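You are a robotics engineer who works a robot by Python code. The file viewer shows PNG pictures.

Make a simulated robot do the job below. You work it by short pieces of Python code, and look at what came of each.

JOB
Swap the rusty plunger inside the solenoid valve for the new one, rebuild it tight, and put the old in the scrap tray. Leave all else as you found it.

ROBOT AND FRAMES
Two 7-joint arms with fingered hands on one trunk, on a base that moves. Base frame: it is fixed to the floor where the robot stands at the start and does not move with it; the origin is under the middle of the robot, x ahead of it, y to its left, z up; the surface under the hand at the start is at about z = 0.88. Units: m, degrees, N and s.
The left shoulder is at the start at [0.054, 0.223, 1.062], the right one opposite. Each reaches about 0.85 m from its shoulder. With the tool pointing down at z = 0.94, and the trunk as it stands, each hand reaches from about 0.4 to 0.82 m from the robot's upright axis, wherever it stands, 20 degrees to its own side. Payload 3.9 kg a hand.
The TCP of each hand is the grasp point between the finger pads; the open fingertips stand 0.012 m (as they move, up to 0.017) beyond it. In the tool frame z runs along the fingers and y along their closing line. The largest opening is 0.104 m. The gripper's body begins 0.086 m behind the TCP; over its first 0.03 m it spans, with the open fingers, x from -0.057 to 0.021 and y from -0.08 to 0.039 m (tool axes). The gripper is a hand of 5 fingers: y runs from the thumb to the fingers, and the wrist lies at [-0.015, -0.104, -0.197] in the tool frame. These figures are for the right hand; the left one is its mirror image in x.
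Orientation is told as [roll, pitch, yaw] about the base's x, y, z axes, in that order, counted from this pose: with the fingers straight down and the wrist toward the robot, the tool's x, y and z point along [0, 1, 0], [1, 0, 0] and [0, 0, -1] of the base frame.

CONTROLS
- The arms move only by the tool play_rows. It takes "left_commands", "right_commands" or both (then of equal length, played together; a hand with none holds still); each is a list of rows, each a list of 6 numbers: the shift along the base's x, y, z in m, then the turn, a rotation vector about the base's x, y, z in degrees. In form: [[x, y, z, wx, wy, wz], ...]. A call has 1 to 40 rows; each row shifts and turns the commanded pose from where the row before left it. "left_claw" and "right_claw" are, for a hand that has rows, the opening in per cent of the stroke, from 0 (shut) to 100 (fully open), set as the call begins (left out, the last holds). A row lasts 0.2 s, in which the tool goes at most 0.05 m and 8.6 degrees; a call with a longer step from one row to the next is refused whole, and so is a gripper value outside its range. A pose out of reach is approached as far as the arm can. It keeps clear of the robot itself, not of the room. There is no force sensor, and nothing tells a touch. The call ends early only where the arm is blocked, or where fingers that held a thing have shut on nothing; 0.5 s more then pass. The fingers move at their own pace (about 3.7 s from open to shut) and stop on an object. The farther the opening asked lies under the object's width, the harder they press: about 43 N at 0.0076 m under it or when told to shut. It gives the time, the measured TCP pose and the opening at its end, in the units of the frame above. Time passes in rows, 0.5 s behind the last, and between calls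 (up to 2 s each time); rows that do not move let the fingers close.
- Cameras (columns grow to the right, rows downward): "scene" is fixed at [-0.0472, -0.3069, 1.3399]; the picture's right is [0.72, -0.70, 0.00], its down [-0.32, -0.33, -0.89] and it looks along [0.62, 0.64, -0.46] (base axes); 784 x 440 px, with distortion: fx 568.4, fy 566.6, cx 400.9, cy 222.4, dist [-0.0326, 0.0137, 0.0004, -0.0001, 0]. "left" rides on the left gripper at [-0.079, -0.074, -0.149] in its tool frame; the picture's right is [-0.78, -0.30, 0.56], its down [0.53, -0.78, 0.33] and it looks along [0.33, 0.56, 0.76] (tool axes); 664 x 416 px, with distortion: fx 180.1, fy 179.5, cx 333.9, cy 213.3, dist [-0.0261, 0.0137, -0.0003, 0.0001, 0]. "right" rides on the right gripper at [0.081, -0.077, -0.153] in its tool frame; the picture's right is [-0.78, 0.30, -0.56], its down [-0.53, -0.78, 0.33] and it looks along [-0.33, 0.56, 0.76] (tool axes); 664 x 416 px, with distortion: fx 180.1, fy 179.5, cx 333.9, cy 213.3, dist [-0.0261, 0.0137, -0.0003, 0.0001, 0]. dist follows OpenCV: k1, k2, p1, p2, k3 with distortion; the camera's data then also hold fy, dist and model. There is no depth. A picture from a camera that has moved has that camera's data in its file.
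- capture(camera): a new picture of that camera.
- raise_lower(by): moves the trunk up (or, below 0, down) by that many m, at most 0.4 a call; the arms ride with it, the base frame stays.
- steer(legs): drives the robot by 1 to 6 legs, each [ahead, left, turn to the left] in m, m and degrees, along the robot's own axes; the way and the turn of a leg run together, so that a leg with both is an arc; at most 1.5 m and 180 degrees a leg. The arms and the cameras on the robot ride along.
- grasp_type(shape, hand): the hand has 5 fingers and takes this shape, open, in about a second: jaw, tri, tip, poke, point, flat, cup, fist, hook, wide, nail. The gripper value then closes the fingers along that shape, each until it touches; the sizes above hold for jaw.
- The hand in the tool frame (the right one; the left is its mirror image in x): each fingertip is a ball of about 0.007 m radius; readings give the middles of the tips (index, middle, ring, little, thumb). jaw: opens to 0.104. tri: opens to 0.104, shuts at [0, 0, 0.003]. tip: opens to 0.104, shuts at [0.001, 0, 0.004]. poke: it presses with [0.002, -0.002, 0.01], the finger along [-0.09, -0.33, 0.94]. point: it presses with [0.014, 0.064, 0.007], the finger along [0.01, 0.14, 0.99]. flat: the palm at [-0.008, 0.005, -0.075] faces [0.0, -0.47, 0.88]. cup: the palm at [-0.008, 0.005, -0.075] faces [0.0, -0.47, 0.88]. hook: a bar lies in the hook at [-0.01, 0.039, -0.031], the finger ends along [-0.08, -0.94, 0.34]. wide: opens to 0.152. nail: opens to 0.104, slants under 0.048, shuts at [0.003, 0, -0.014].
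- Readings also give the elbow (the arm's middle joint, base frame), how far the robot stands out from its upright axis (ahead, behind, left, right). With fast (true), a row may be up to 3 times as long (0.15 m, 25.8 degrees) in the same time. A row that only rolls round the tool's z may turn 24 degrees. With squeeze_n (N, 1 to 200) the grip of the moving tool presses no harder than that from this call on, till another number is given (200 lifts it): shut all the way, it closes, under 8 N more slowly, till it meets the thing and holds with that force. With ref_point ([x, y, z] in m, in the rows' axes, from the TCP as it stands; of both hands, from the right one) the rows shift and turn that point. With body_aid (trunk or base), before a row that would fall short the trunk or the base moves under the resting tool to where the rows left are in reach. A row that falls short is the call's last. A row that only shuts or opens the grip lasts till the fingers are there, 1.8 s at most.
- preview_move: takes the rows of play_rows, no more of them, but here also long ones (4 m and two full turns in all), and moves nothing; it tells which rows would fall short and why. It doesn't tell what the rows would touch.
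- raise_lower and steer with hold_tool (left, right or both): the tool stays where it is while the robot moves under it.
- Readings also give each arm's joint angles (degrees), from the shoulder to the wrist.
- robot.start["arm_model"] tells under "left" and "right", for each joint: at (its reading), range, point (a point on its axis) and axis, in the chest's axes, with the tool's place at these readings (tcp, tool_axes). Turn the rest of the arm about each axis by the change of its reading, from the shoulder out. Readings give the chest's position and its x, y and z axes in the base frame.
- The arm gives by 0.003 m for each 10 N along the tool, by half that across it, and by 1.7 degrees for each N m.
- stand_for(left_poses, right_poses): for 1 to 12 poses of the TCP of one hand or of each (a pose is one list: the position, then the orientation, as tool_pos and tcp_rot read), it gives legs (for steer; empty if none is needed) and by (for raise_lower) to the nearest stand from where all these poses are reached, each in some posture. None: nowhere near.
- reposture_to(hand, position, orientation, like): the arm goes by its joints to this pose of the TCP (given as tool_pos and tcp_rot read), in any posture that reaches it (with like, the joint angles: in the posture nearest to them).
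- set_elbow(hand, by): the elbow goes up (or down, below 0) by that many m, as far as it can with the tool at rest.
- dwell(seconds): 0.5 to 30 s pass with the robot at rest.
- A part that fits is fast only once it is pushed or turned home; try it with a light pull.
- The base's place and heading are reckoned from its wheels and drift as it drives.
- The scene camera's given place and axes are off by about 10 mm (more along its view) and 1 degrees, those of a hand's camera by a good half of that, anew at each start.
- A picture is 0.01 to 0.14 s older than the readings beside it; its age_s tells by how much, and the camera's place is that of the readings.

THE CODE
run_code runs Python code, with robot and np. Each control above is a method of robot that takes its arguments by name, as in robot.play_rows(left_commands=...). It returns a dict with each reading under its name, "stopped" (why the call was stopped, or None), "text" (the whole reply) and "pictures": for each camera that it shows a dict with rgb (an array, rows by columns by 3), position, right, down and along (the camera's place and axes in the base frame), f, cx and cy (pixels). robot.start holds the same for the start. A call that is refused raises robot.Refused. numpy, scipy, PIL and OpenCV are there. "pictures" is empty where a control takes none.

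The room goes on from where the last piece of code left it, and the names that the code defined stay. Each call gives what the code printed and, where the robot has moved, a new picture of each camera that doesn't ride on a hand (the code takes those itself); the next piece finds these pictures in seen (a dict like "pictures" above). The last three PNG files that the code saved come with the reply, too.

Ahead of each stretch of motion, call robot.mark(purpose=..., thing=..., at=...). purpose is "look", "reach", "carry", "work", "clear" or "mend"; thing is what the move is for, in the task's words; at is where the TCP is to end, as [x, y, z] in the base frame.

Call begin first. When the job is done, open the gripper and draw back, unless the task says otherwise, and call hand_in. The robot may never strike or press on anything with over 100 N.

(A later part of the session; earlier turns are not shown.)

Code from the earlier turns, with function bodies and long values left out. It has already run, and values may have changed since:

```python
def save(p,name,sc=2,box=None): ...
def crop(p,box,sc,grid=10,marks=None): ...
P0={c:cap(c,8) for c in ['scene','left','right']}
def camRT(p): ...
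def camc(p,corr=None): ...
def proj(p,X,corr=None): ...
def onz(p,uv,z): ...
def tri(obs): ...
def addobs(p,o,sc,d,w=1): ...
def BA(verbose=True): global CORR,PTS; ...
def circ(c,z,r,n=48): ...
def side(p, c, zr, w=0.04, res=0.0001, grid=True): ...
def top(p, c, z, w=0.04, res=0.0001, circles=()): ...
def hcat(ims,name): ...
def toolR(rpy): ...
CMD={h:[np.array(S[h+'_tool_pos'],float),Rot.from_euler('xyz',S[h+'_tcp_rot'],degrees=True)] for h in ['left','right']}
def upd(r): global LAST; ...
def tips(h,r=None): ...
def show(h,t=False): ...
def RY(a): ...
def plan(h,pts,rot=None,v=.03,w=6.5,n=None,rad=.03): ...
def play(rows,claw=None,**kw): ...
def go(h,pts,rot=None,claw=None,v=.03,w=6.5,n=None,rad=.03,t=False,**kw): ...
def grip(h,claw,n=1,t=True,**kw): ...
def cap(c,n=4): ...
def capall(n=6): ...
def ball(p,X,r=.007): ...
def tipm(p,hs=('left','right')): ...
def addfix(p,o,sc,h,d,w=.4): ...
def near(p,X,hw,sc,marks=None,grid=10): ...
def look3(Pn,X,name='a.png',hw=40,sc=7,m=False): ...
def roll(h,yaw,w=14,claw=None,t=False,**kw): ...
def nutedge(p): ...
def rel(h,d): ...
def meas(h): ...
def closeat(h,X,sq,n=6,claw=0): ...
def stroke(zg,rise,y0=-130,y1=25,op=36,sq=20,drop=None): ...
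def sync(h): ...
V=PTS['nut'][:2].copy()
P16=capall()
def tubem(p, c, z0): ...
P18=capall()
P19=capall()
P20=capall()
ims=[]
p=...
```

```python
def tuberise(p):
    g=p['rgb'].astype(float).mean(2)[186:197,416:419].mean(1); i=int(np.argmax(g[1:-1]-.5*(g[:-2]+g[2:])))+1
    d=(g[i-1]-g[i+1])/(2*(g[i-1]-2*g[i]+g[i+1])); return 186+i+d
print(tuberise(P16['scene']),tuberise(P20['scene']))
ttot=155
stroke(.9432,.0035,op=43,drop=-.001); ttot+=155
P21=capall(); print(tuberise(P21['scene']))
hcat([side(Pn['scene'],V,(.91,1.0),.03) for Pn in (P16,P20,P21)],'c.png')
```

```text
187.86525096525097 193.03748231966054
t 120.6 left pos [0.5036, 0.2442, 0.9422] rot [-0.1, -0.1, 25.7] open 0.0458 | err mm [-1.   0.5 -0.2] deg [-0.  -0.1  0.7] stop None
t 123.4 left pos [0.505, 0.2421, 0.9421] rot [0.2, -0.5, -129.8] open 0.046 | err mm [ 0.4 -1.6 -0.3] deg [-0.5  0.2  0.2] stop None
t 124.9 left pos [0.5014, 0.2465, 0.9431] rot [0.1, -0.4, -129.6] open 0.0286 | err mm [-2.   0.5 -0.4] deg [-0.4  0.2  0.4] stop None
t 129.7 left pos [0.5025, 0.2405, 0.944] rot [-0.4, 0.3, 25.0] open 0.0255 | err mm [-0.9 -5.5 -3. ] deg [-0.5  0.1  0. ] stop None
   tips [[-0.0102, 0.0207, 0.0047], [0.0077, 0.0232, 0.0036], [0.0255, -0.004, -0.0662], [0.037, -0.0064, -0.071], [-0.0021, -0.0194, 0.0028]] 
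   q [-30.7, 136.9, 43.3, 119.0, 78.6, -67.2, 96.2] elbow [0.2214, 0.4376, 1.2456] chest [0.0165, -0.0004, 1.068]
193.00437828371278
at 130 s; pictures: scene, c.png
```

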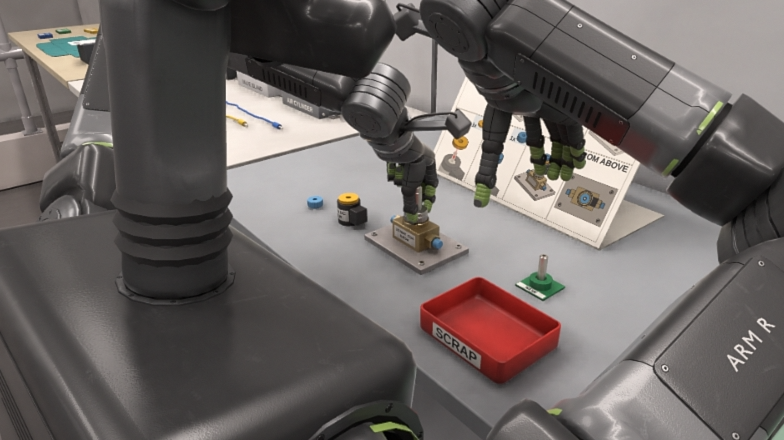

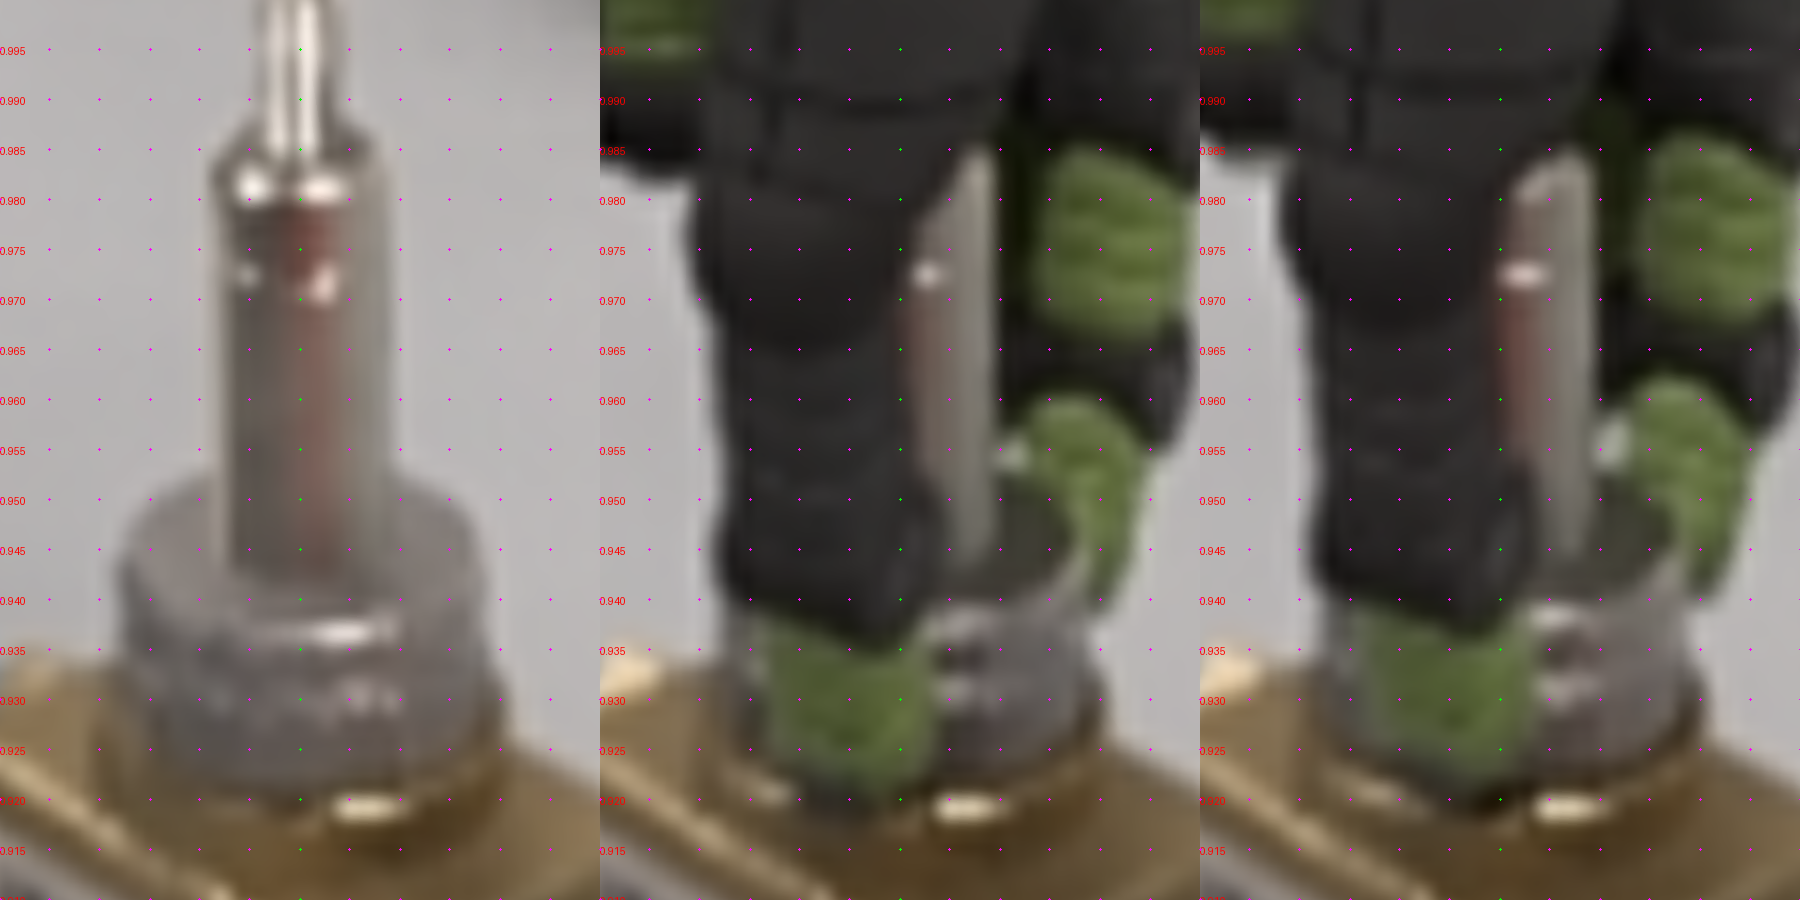

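```python
def collar(p):
    g=p['rgb'].astype(float).mean(2)[203:218,419:423].mean(1); d=np.diff(g)[2:]; i=int(np.argmax(d)); w=np.clip(d[max(i-1,0):i+2],0,None)
    return 205.5+(w*np.arange(max(i-1,0),max(i-1,0)+len(w))).sum()/w.sum()
print(collar(P20['scene']),collar(P21['scene']))
def tx(yaw): return np.array([-np.sin(np.radians(yaw)),np.cos(np.radians(yaw)),0])
def turn(h,y1,rise,gx,w=8.4,**kw):
    y0=CMD[h][1].as_euler('xyz',degrees=True)[2]
    rows=plan(h,[rel(h,[0,0,rise])],rot=y1,w=w); ys=np.r_[y0,y0+np.cumsum(rows[:,5])]
    rows[:,:3]+=np.diff([-gx*tx(y) for y in ys],axis=0)
    r=play({h:rows},**kw); show(h,True); return r
def stroke2(zg,rise,drop,y0=-130,y1=25,op=43,sq=20,gx=.002):
    yc=CMD['left'][1].as_euler('xyz',degrees=True)[2]
    play({'left':[[0]*6,list(gx*tx(yc)/2+[0,0,drop/2])+[0,0,0],list(gx*tx(yc)/2+[0,0,drop/2])+[0,0,0]]},{'left':op}); show('left')
    roll('left',y0,w=16); sync('left')
    closeat('left',np.r_[V,zg]-gx*tx(y0),sq,n=5); z0=meas('left')[2]
    turn('left',y1,rise,gx)
    return meas('left')[2]-z0
play({'left':[[0,0,-.001,0,0,0],[0,-.001,-.001,0,0,0],[0,0,-.001,0,0,0]]},{'left':43}); show('left')
roll('left',-130,w=16); sync('left')
closeat('left',np.r_[V,.9436]-.002*tx(-130),20,n=5)
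turn('left',25,.0035,.002); ttot+=155
P22=capall(); print(collar(P22['scene']))
hcat([side(Pn['scene'],V,(.91,1.0),.03) for Pn in (P20,P21,P22)],'c.png')
```

```text
212.35164835164835 212.29509202453988
t 130.8 left pos [0.5017, 0.2447, 0.9448] rot [0.0, 0.0, 25.3] open 0.0432 | err mm [-1.7 -0.3  0.8] deg [-0.  -0.   0.3] stop None
t 133.8 left pos [0.5019, 0.2438, 0.9446] rot [0.2, -0.5, -129.6] open 0.0441 | err mm [-1.5 -1.2  0.6] deg [-0.5  0.2  0.4] stop None
t 135.2 left pos [0.5022, 0.2464, 0.9426] rot [0.1, -0.1, -129.6] open 0.0261 | err mm [-0.1  0.7 -1. ] deg [-0.1 -0.   0.4] stop None
t 139.9 left pos [0.5054, 0.2393, 0.9452] rot [-0.2, 0.1, 25.3] open 0.0244 | err mm [ 0.8 -3.3 -1.9] deg [-0.2  0.   0.3] stop None
   tips [[-0.0093, 0.019, 0.0041], [0.0071, 0.0219, 0.004], [0.0254, -0.0041, -0.0659], [0.0376, -0.006, -0.0702], [-0.0014, -0.0224, 0.0025]] 
   q [-30.9, 137.5, 43.1, 118.5, 78.7, -67.1, 96.4] elbow [0.225, 0.4328, 1.2454] chest [0.0162, 0.0001, 1.0682]
212.1240369799692
at 140 s; pictures: scene, c.png
```

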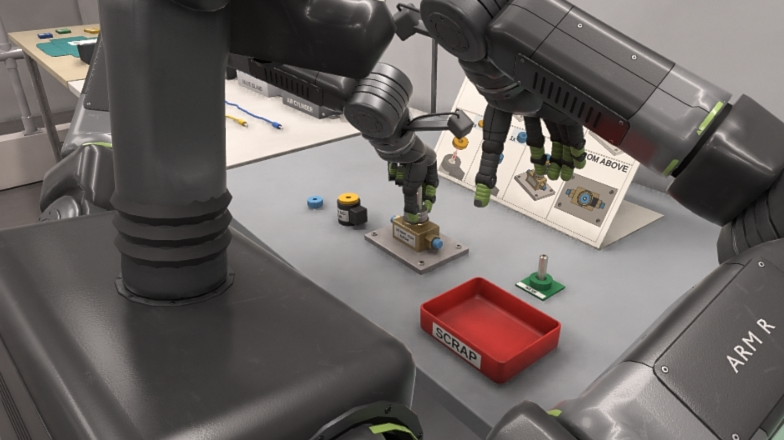

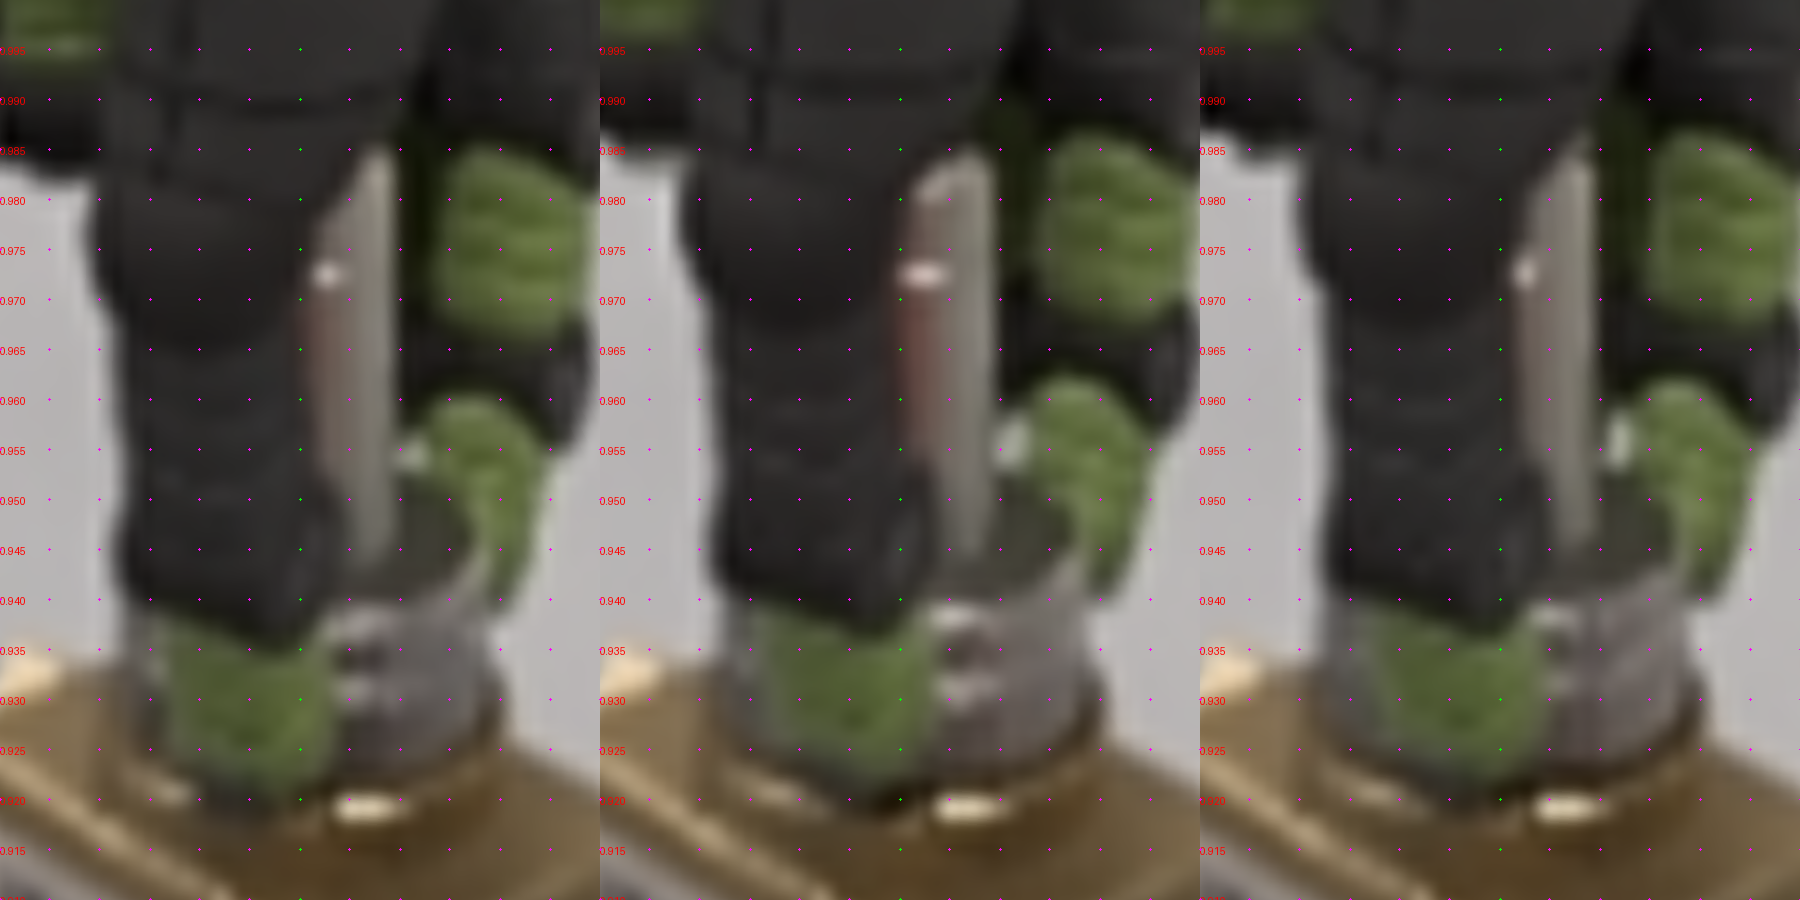

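```python
def collar(p):
    im=p['rgb'].astype(float); c=(im[...,0]-im[...,2])/(im[...,2]+im[...,0]+1e-6); out=[]
    for u in range(420,425):
        col=c[214:228,u]; i=np.where(col>.22)[0][0]; out.append(214+i-1+(.22-col[i-1])/(col[i]-col[i-1]))
    return np.mean(out)
c0=collar(P16['scene'])
print([round((c0-collar(Pn['scene']))*1.65,2) for Pn in (P0,P16,P18,P20,P21,P22)])
for Pn in (P20,P21,P22): print(Pn['scene']['rgb'].astype(float).mean(2)[208:226,421:424].mean(1).round())
```

```text
[np.float64(-0.06), np.float64(0.0), np.float64(0.22), np.float64(0.54), np.float64(1.29), np.float64(1.68)]
[ 69.  65.  60.  59.  72. 106. 101.  90.  90. 101.  94.  77.  73.  74.  61.  70.  96.  58.]
[ 66.  63.  64.  65.  82. 112. 106.  93.  99. 110.  92.  84.  83.  75.  53.  69. 101.  59.]
[ 70.  62.  60.  64.  92. 104.  95.  89.  97.  98.  87.  83.  83.  70.  43.  63.  97.  58.]
at 140 s; pictures: none, as the robot has not moved
```

```python
prev=1.7; H2=[]
for i in range(5):
    dz=stroke2(.9425+prev/1000,.0035,-.003); ttot+=155
    Pn=capall(); e=(c0-collar(Pn['scene']))*1.65; H2.append((ttot,e,Pn)); print('TOTAL',ttot,'rise',e,'hand rise',dz)
    if e-prev>1.1 or e-prev<0.1 or dz>.0032: break
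    prev=e
look3(Pn,[*V,.945])
hcat([side(h[2]['scene'],V,(.91,1.0),.03) for h in H2[-3:]],'c.png')
```

```text
t 141.8 left pos [0.5048, 0.2457, 0.9445] rot [-0.2, -0.2, 25.5] open 0.0444 | err mm [1.  1.3 0.4] deg [-0.1 -0.3  0.5] stop None
t 144.6 left pos [0.5057, 0.2459, 0.9452] rot [0.2, -0.5, -129.7] open 0.0444 | err mm [1.9 1.5 1.1] deg [-0.5  0.2  0.3] stop None
t 146.1 left pos [0.5008, 0.2453, 0.9422] rot [0.1, -0.4, -129.7] open 0.0281 | err mm [-1.5 -0.4 -2. ] deg [-0.4  0.2  0.3] stop None
t 150.9 left pos [0.5039, 0.2396, 0.9451] rot [-0.1, 0.0, 25.2] open 0.0249 | err mm [-0.7 -3.  -2.6] deg [-0.1 -0.   0.2] stop None
   tips [[-0.0103, 0.0189, 0.0039], [0.0084, 0.0216, 0.0043], [0.0241, -0.005, -0.0652], [0.0368, -0.0065, -0.0698], [-0.0033, -0.02, 0.0027]] 
   q [-32.4, 136.4, 45.6, 118.7, 77.8, -69.1, 96.3] elbow [0.2286, 0.4387, 1.2389] chest [0.017, 0.0015, 1.0684]
TOTAL 620 rise 1.8690195371485359 hand rise 0.0029000000000000137
t 152.7 left pos [0.5028, 0.243, 0.9444] rot [0.0, -0.1, 25.4] open 0.0451 | err mm [-1.  -1.4 -0.3] deg [ 0.  -0.1  0.4] stop None
t 155.6 left pos [0.5034, 0.2438, 0.9447] rot [-0.3, -0.5, -129.3] open 0.045 | err mm [-0.4 -0.6 -0. ] deg [-0.2  0.6  0.7] stop None
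t 157.2 left pos [0.5017, 0.2457, 0.9438] rot [-0.2, -0.3, -129.2] open 0.03 | err mm [-0.6  0.  -0.6] deg [-0.1  0.3  0.8] stop None
t 161.9 left pos [0.5051, 0.239, 0.945] rot [-0.3, 0.2, 25.3] open 0.0267 | err mm [ 0.5 -3.6 -2.9] deg [-0.4  0.1  0.3] stop None
   tips [[-0.0087, 0.0179, 0.0039], [0.0095, 0.0213, 0.0035], [0.0247, -0.0042, -0.0649], [0.0369, -0.0051, -0.0702], [0.0003, -0.0217, 0.0031]] 
   q [-32.1, 136.5, 45.2, 118.7, 78.0, -68.8, 96.3] elbow [0.2258, 0.4387, 1.2401] chest [0.0172, -0.0001, 1.067]
TOTAL 775 rise 2.0350506470529126 hand rise 0.0011999999999999789
t 163.9 left pos [0.5038, 0.2445, 0.9458] rot [-0.1, -0.1, 25.4] open 0.0448 | err mm [0.  0.1 0.9] deg [-0.  -0.1  0.4] stop None
t 166.8 left pos [0.5031, 0.2454, 0.944] rot [-0.1, -0.1, -129.5] open 0.0448 | err mm [-0.7  1.  -0.9] deg [-0.   0.1  0.5] stop None
t 169.0 left pos [0.5023, 0.2446, 0.9444] rot [-0.1, -0.2, -129.6] open 0.028 | err mm [ 0.  -1.1 -0.1] deg [-0.1  0.2  0.4] stop None
t 173.9 left pos [0.5049, 0.2405, 0.9462] rot [-0.3, 0.1, 25.6] open 0.0268 | err mm [ 0.3 -2.1 -1.8] deg [-0.3 -0.   0.6] stop None
   tips [[-0.008, 0.0194, 0.0034], [0.0086, 0.021, 0.004], [0.0256, -0.0045, -0.0663], [0.0374, -0.0053, -0.0712], [0.0, -0.0219, 0.0025]] 
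   q [-32.7, 136.5, 45.8, 118.4, 78.0, -69.5, 96.3] elbow [0.2263, 0.4385, 1.238] chest [0.0164, 0.0021, 1.0677]
TOTAL 930 rise 2.261721232901078 hand rise 0.0018000000000000238
t 175.7 left pos [0.5047, 0.2429, 0.9457] rot [-0.1, -0.1, 25.6] open 0.0459 | err mm [ 0.9 -1.5  0.7] deg [-0.  -0.1  0.6] stop None
t 178.4 left pos [0.5052, 0.2426, 0.9454] rot [-0.1, -0.6, -129.4] open 0.0459 | err mm [ 1.4 -1.8  0.4] deg [-0.4  0.5  0.6] stop None
t 179.8 left pos [0.5029, 0.2475, 0.9452] rot [-0.1, -0.1, -129.5] open 0.0309 | err mm [0.6 1.8 0.4] deg [-0.   0.1  0.5] stop None
t 184.5 left pos [0.5044, 0.2392, 0.9468] rot [-0.5, 0.1, 25.5] open 0.0263 | err mm [-0.2 -3.4 -1.5] deg [-0.5 -0.1  0.5] stop None
   tips [[-0.0085, 0.0193, 0.0045], [0.0069, 0.0235, 0.0043], [0.0253, -0.0054, -0.065], [0.0371, -0.0051, -0.0703], [-0.0006, -0.0209, 0.0032]] 
   q [-31.6, 136.7, 44.7, 118.7, 78.4, -68.4, 96.5] elbow [0.2233, 0.4379, 1.2423] chest [0.0174, -0.0004, 1.0683]
TOTAL 1085 rise 2.649951866280013 hand rise 0.0015999999999999348
t 186.2 left pos [0.5048, 0.2455, 0.945] rot [-0.2, -0.1, 25.7] open 0.0444 | err mm [ 1.   1.1 -0.3] deg [-0.1 -0.2  0.7] stop None
t 189.0 left pos [0.5047, 0.2425, 0.9458] rot [-0.2, -0.1, -129.4] open 0.0444 | err mm [ 0.9 -1.9  0.5] deg [0.1 0.2 0.6] stop None
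t 190.5 left pos [0.501, 0.2474, 0.9443] rot [-0.3, -0.1, -129.4] open 0.0259 | err mm [-1.3  1.7 -0.8] deg [0.1 0.3 0.6] stop None
t 195.3 left pos [0.5031, 0.2404, 0.9485] rot [-0.2, -0.1, 25.4] open 0.0232 | err mm [-1.5 -2.2 -0.1] deg [-0.1 -0.2  0.4] stop None
   tips [[-0.0099, 0.0174, 0.0047], [0.0071, 0.0236, 0.0039], [0.0254, -0.0043, -0.0663], [0.0372, -0.0067, -0.0706], [-0.001, -0.0198, 0.0031]] 
   q [-31.4, 136.7, 44.9, 118.6, 78.6, -68.8, 96.0] elbow [0.2251, 0.4357, 1.2414] chest [0.0168, -0.0003, 1.0681]
TOTAL 1240 rise 5.368419344757838 hand rise 0.0041999999999999815
scene origin (np.int64(375), np.int64(169)) sc 7
left origin (np.int64(291), np.int64(199)) sc 7
right origin (np.int64(134), np.int64(109)) sc 7
at 195 s; pictures: scene, a.png, c.png
```

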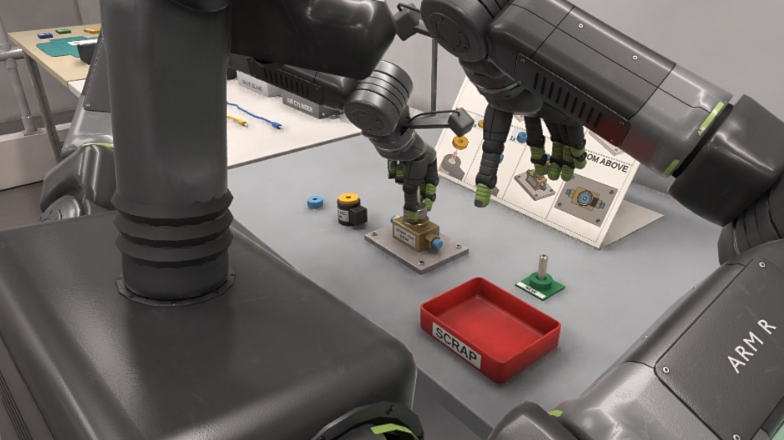

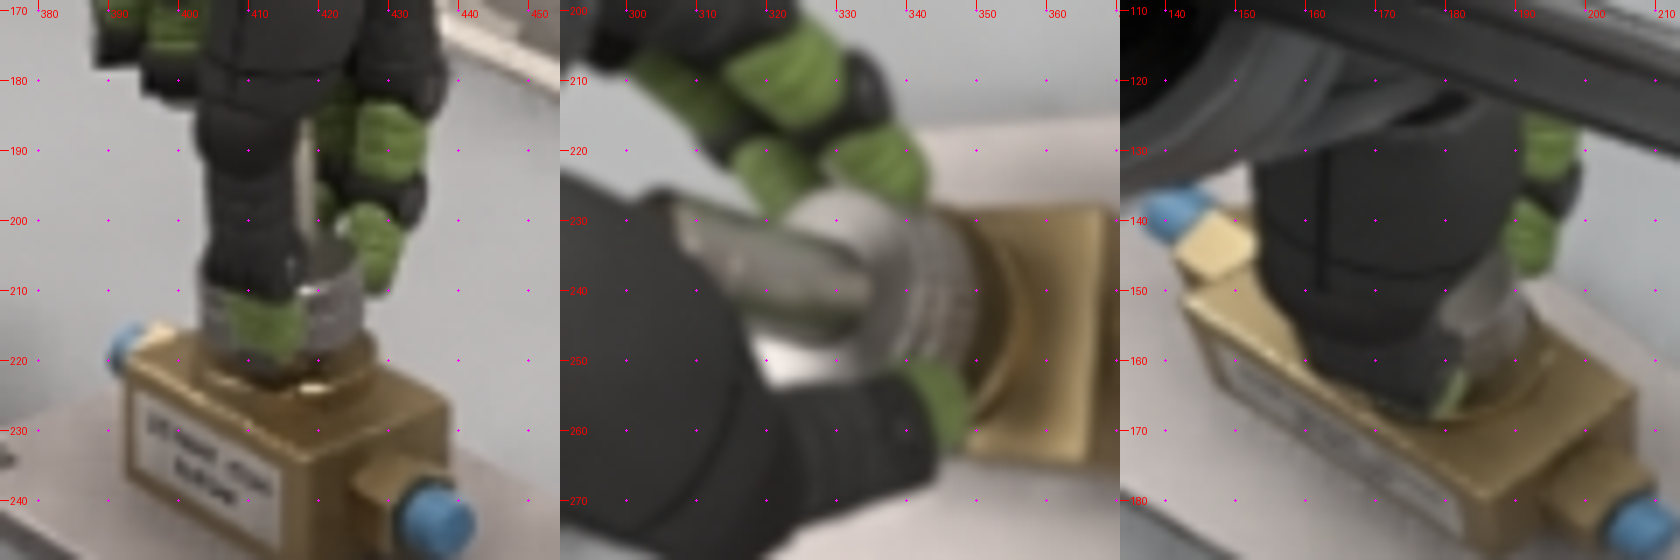

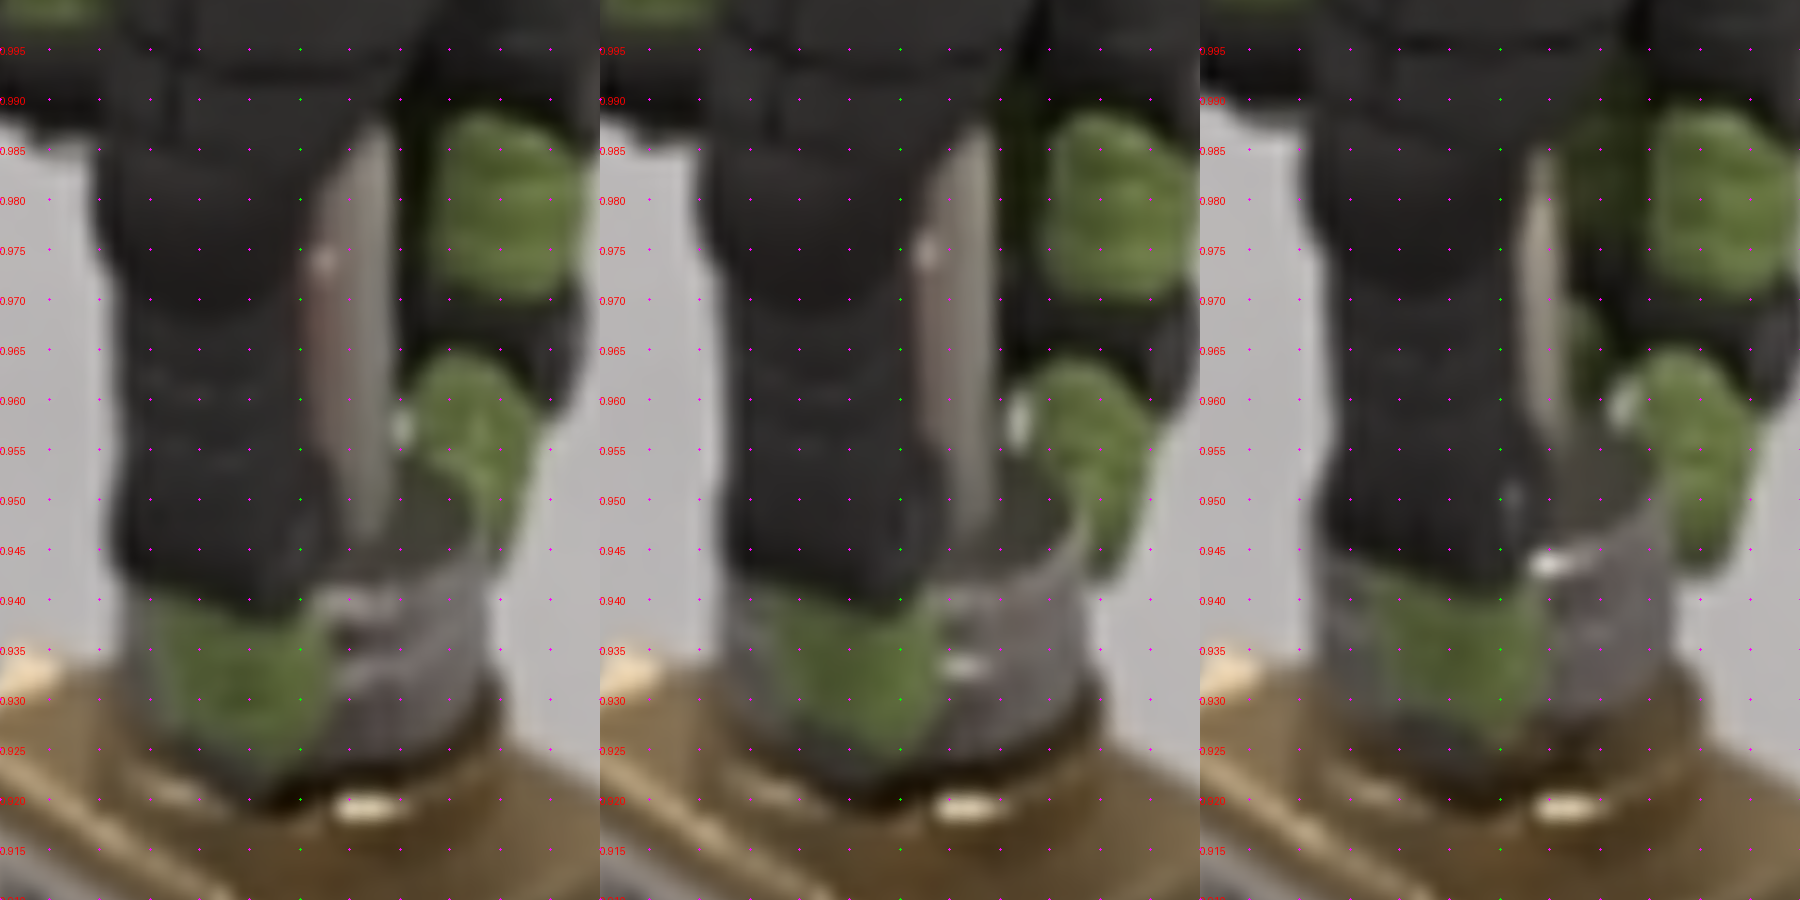

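```python
PT_free=Pn
sync('left')
robot.mark(purpose='carry',thing='plunger tube',at=[*V,1.02])
go('left',[rel('left',[.0012,-.0012,.024])],v=.007,t=True)
P23=capall(); look3(P23,[*V,.955])
hcat([side(P23[c],V,(.91,1.03),.03) for c in P23],'c.png')
```

```text
t 196.8 left pos [0.5045, 0.2415, 0.9711] rot [-0.2, 0.1, 25.8] open 0.0232 | err mm [ 0.2  2.3 -1.4] deg [-0.2  0.   0.8] stop None
   tips [[-0.0092, 0.0163, 0.004], [0.0081, 0.0235, 0.0039], [0.0254, -0.0043, -0.0663], [0.0372, -0.0067, -0.0706], [0.0021, -0.0211, 0.0033]] 
   q [-29.1, 136.8, 45.9, 116.9, 82.3, -70.2, 92.9] elbow [0.2141, 0.4345, 1.2502] chest [0.0175, 0.0003, 1.0673]
scene origin (np.int64(375), np.int64(163)) sc 7
left origin (np.int64(300), np.int64(203)) sc 7
right origin (np.int64(134), np.int64(104)) sc 7
at 197 s; pictures: scene, a.png, c.png
```

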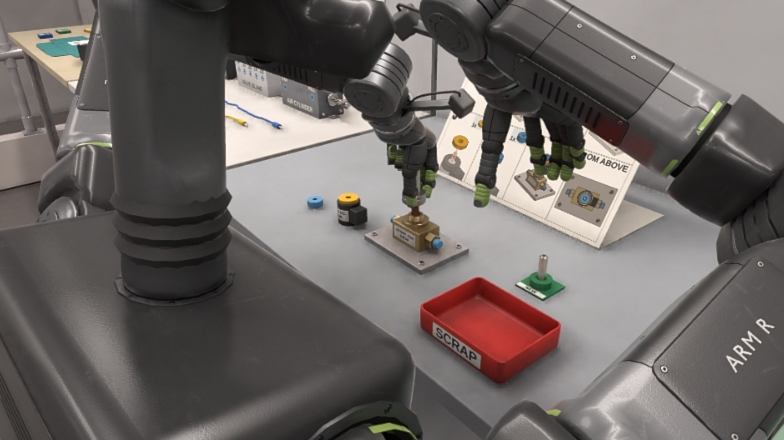

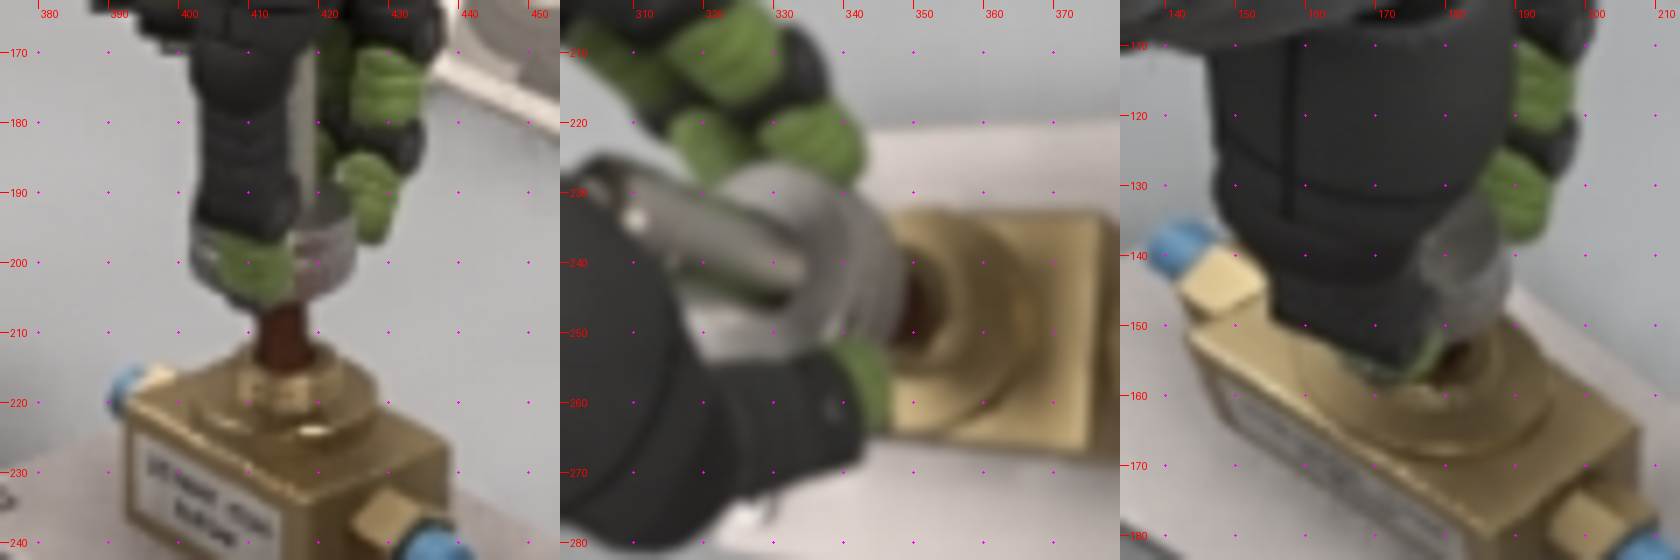

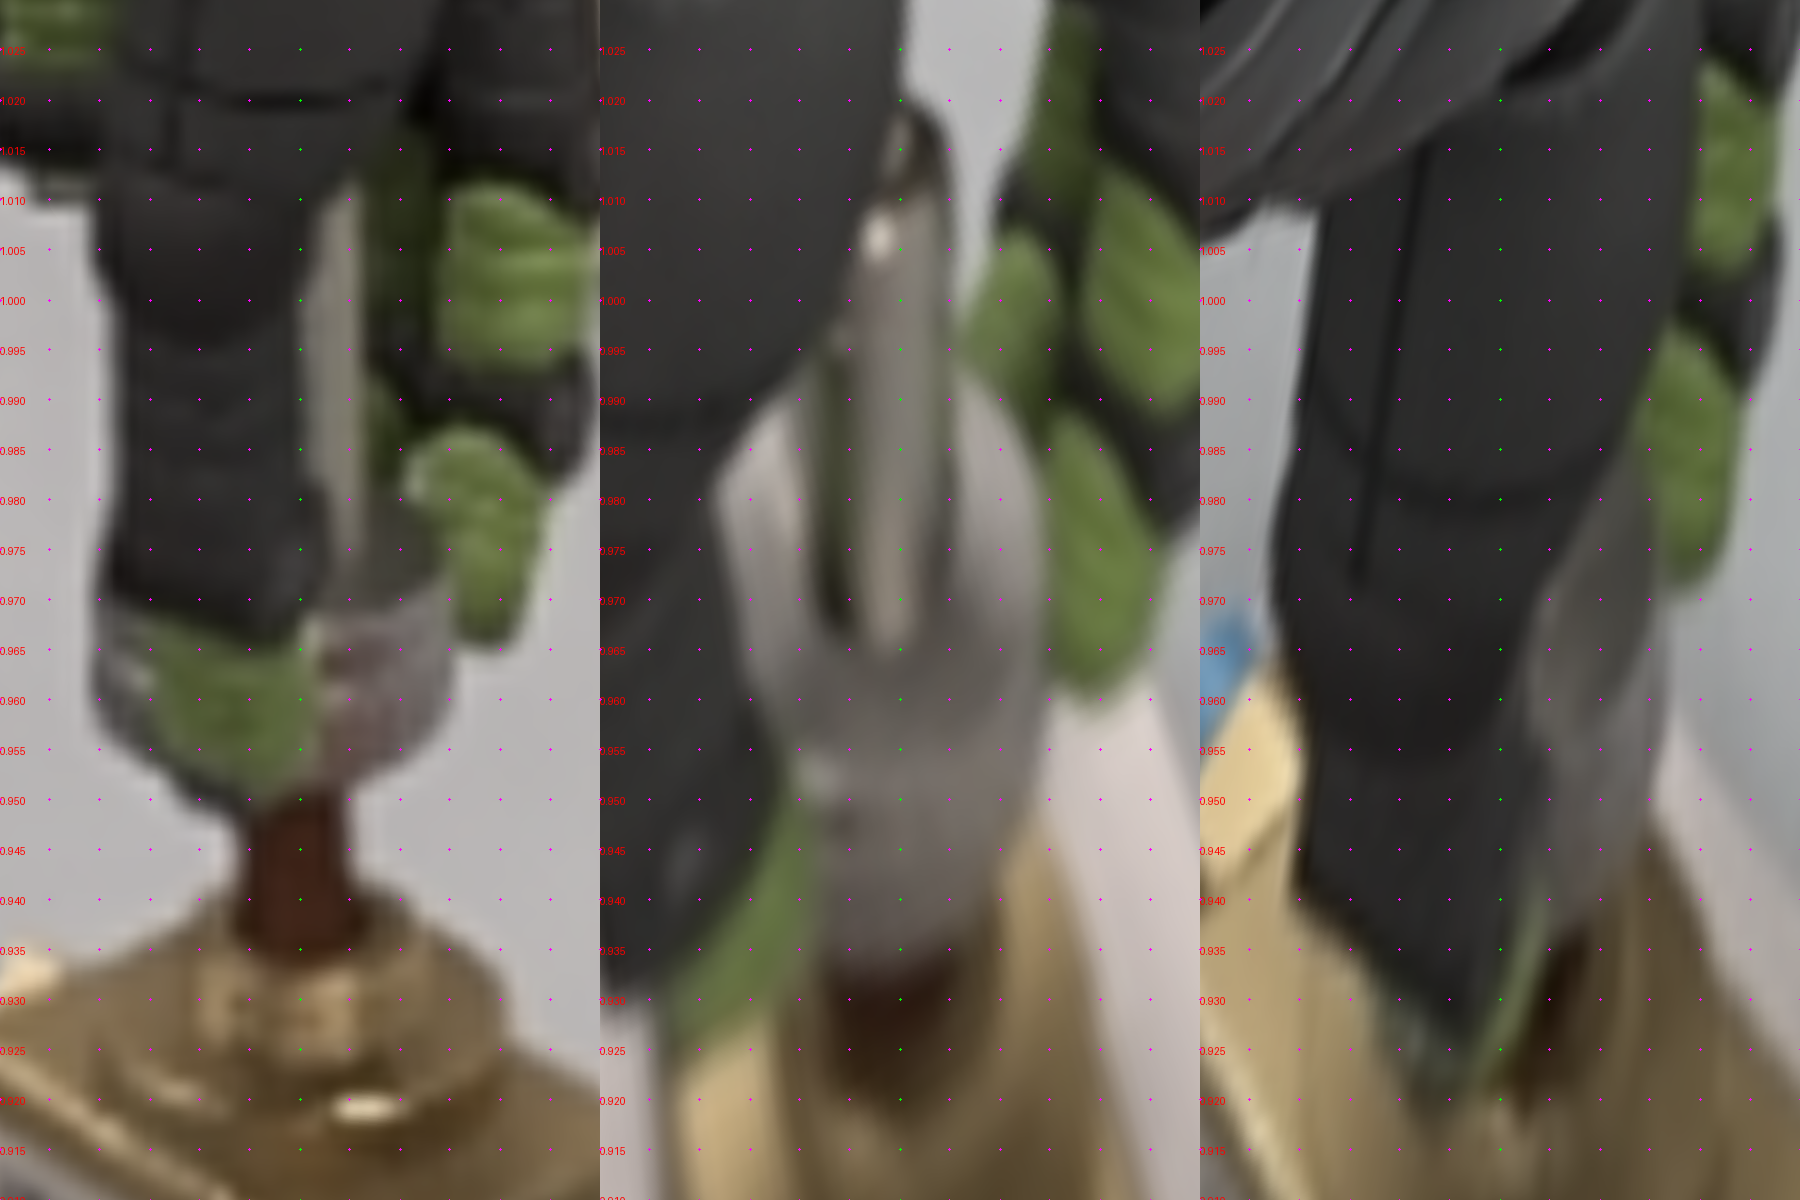

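```python
sync('left')
WAIT=np.array([.50,.46,1.03])
robot.mark(purpose='carry',thing='plunger tube',at=list(WAIT))
p=meas('left')
go('left',[p+[.0015,-.0005,.015],p+[.0015,-.0005,.065],WAIT],rot=0,v=.02,rad=.02,t=True)
P24=capall(); look3(P24,[*V,.945])
hcat([side(P24[c],V,(.90,.99),.03) for c in P24],'c.png')
for yw in (40,55,70):
    d=np.r_[V,1.04]-meas('right')
    rows=[list(d)+[0,0,yw],[0,0,-.04,0,0,0],[0,0,-.045,0,0,0],[0,0,.085,0,0,0]]
    print(yw,robot.preview_move(right_commands=rows)['text'][:400])
```

```text
t 200.4 left pos [0.5007, 0.4626, 1.0332] rot [-0.2, 0.0, 0.5] open 0.0236 | err mm [0.7 2.6 3.2] deg [-0.2 -0.   0.5] stop None
   tips [[-0.0103, 0.0173, 0.0047], [0.0081, 0.0235, 0.0039], [0.0254, -0.0043, -0.0663], [0.0372, -0.0067, -0.0706], [-0.0009, -0.0195, 0.0031]] 
   q [-17.3, 105.5, 44.1, 94.7, 95.4, -69.9, 16.8] elbow [0.1128, 0.5354, 1.1437] chest [0.0157, 0.0028, 1.0663]
scene origin (np.int64(375), np.int64(169)) sc 7
left origin (np.int64(496), np.int64(117)) sc 7
right origin (np.int64(137), np.int64(109)) sc 7
40 every row is in reach
right fingertips at the last pose, as now bent (base frame): [[0.542, 0.285, 1.039], [0.554, 0.272, 1.038], [0.565, 0.259, 1.042], [0.573, 0.247, 1.061], [0.457, 0.205, 1.04]]
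55 every row is in reach
right fingertips at the last pose, as now bent (base frame): [[0.53, 0.294, 1.039], [0.545, 0.285, 1.038], [0.559, 0.275, 1.042], [0.57, 0.265, 1.061], [0.468, 0.195, 1.04]]
70 every row is in reach
right fingertips at the last pose, as now bent (base frame): [[0.516, 0.299, 1.039], [0.532, 0.295, 1.038], [0.548, 0.289, 1.042], [0.562, 0.282, 1.061], [0.482, 0.187, 1.04]]
at 200 s; pictures: scene, a.png, c.png
```

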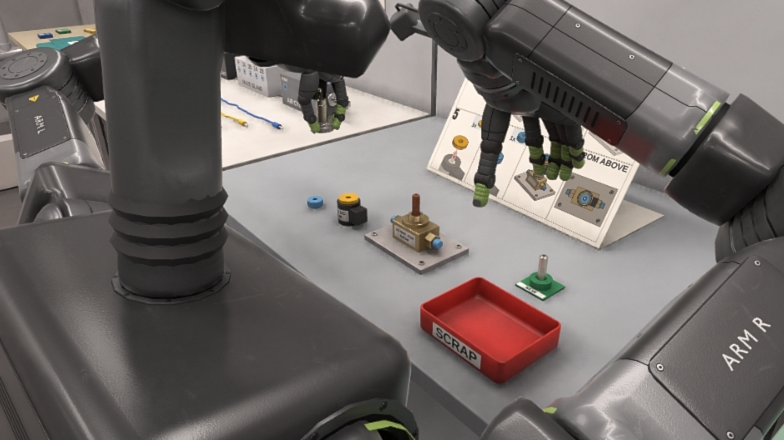

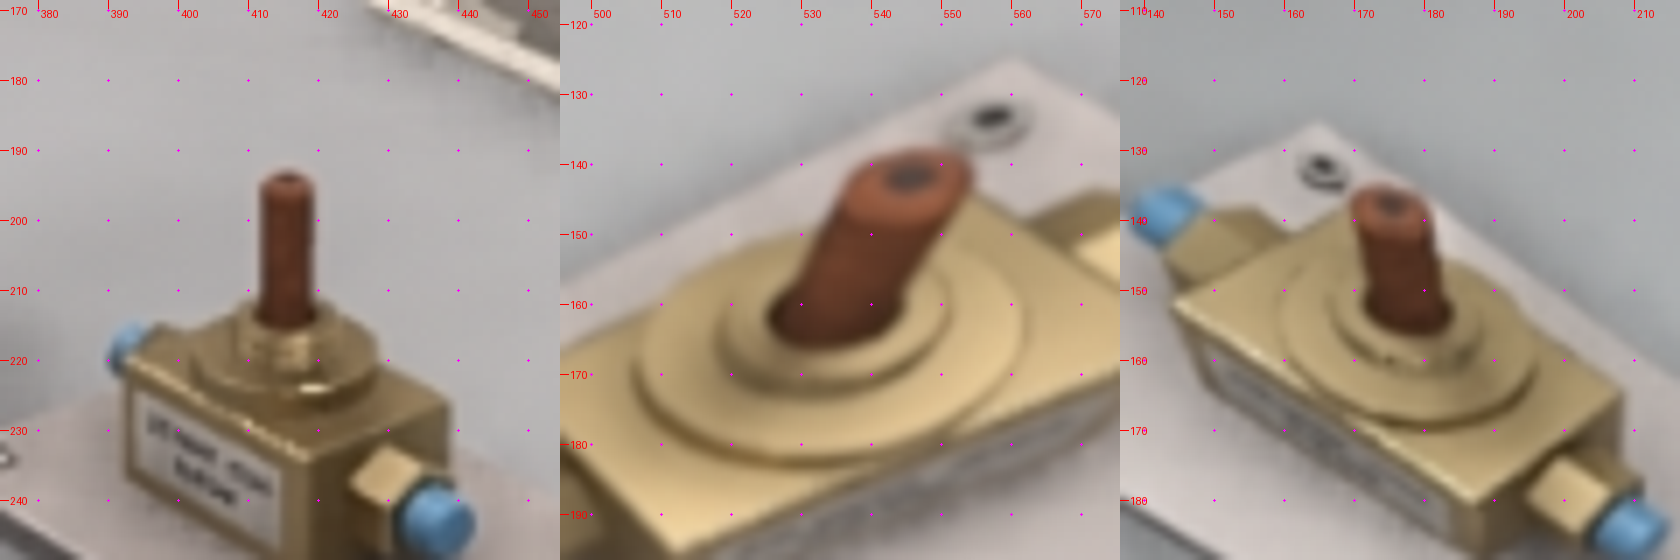

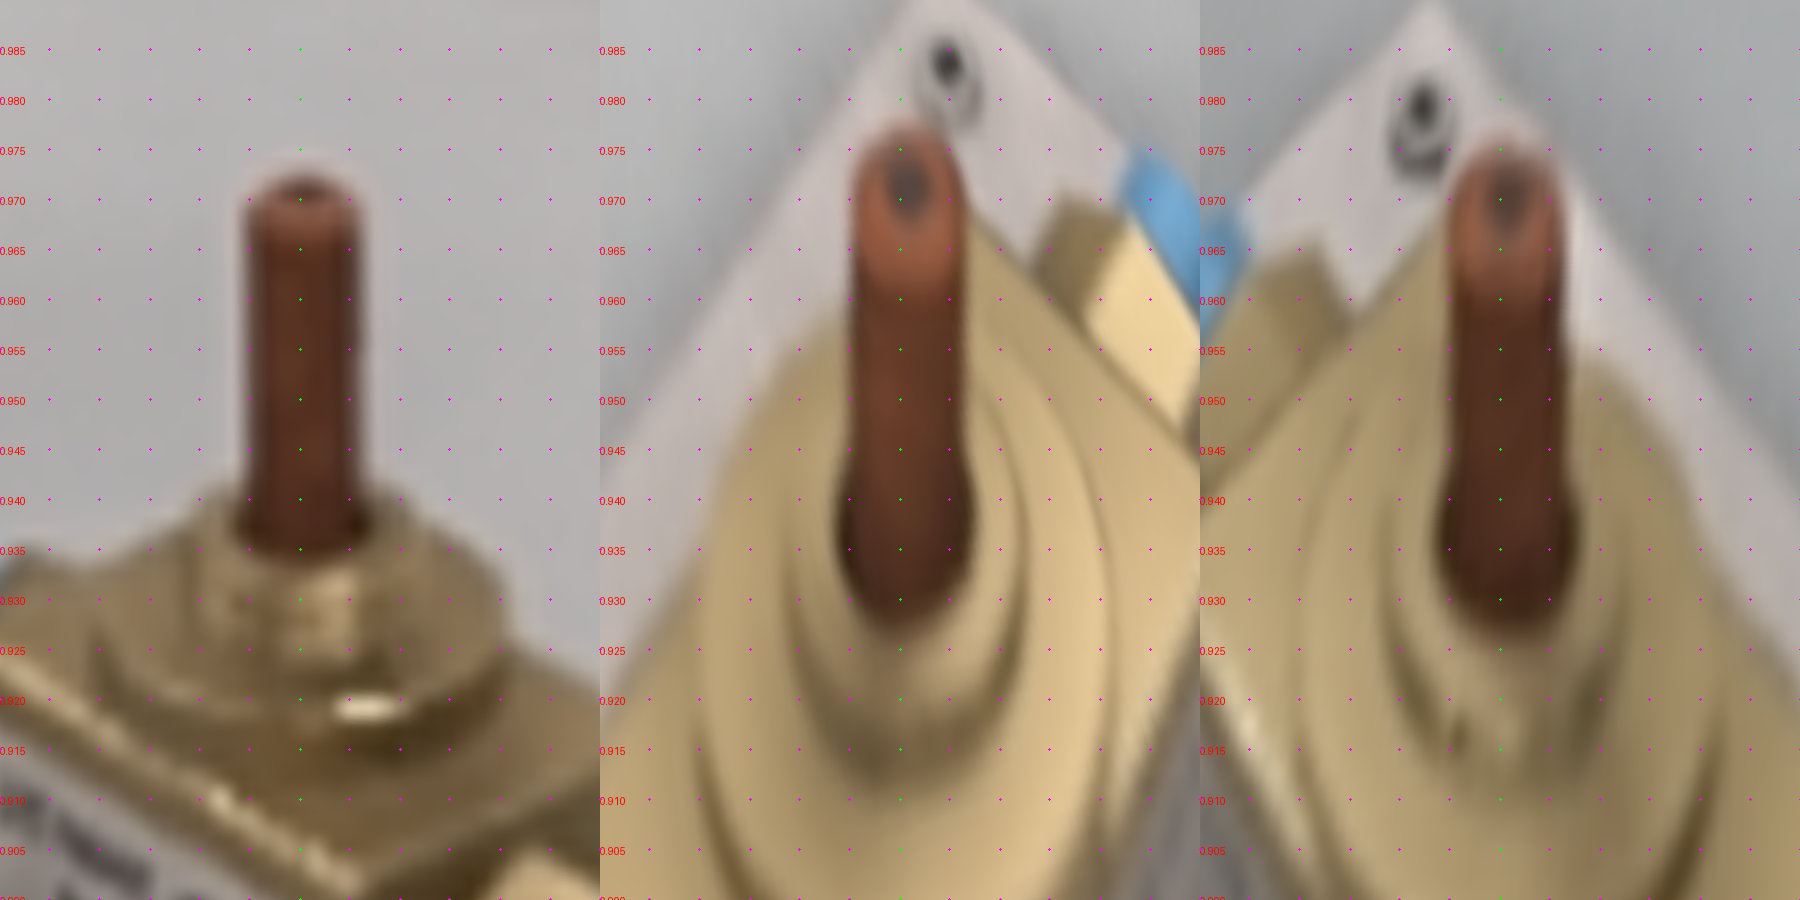

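```python
addobs(P24['scene'],(375,169),7,dict(old=(288,178))); addobs(P24['left'],(496,117),7,dict(old=(910-560,177),C=(992-560,117))); addobs(P24['right'],(137,109),7,dict(old=(1391-1120,204),D=(1322-1120,166)))
robot.mark(purpose='reach',thing='rusty plunger',at=[*V,.963])
upd(robot.grasp_type(shape='tri',hand='right')); sync('right')
p=meas('right')
rows=plan('right',[[*V,1.05],[*V,.995]],rot=55,v=.03,rad=.04)
# turn early on the way
n=len(rows); u=np.minimum(1,np.minimum((np.arange(n)+1)/2,np.clip(n-3-np.arange(n),0,None)/3)); rows[:,3:]=np.outer(u/u.sum(),rows[:,3:].sum(0))
print(np.abs(rows).max(0)); print(robot.preview_move(right_commands=rows.tolist())['text'][:200])
play({'right':rows},{'right':26}); show('right',True)
P25=capall(); look3(P25,[*V,.975])
p=P25['right']; crop(p,(220,170,380,320),7,marks=[proj(p,PTS[k]) for k in ['A','B','C','D','cA','cB','cC','cD','b1','b2']]+tipm(p)).save('b.png')
```

```text
[0.0079 0.0264 0.0234 0.0187 0.0059 7.32  ]
every row is in reach
right fingertips at the last pose, as now bent (base frame): [[0.528, 0.296, 0.994], [0.543, 0.286, 0.993], [0.518, 0.223, 1.05], [0.526, 0.215, 1.054], [0.468, 0.195, 0.995]]
t 204.8 right pos [0.5025, 0.2432, 0.9978] rot [0.3, -0.1, 54.8] open 0.027 | err mm [-1.3 -1.2  2.8] deg [ 0.3  0.2 -0.2] stop None
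   tips [[0.0094, 0.0206, 0.0042], [-0.0087, 0.0203, 0.0039], [-0.0255, -0.0064, -0.0554], [-0.037, -0.008, -0.0625], [0.0002, -0.0201, 0.0028]] 
   q [114.7, -11.3, -86.3, 62.6, 90.2, -62.6, 23.1] elbow [0.3605, -0.1371, 1.152] chest [0.0152, 0.0032, 1.0668]
scene origin (np.int64(375), np.int64(152)) sc 7
left origin (np.int64(506), np.int64(99)) sc 7
right origin (np.int64(285), np.int64(211)) sc 7
at 205 s; pictures: scene, a.png, b.png
```

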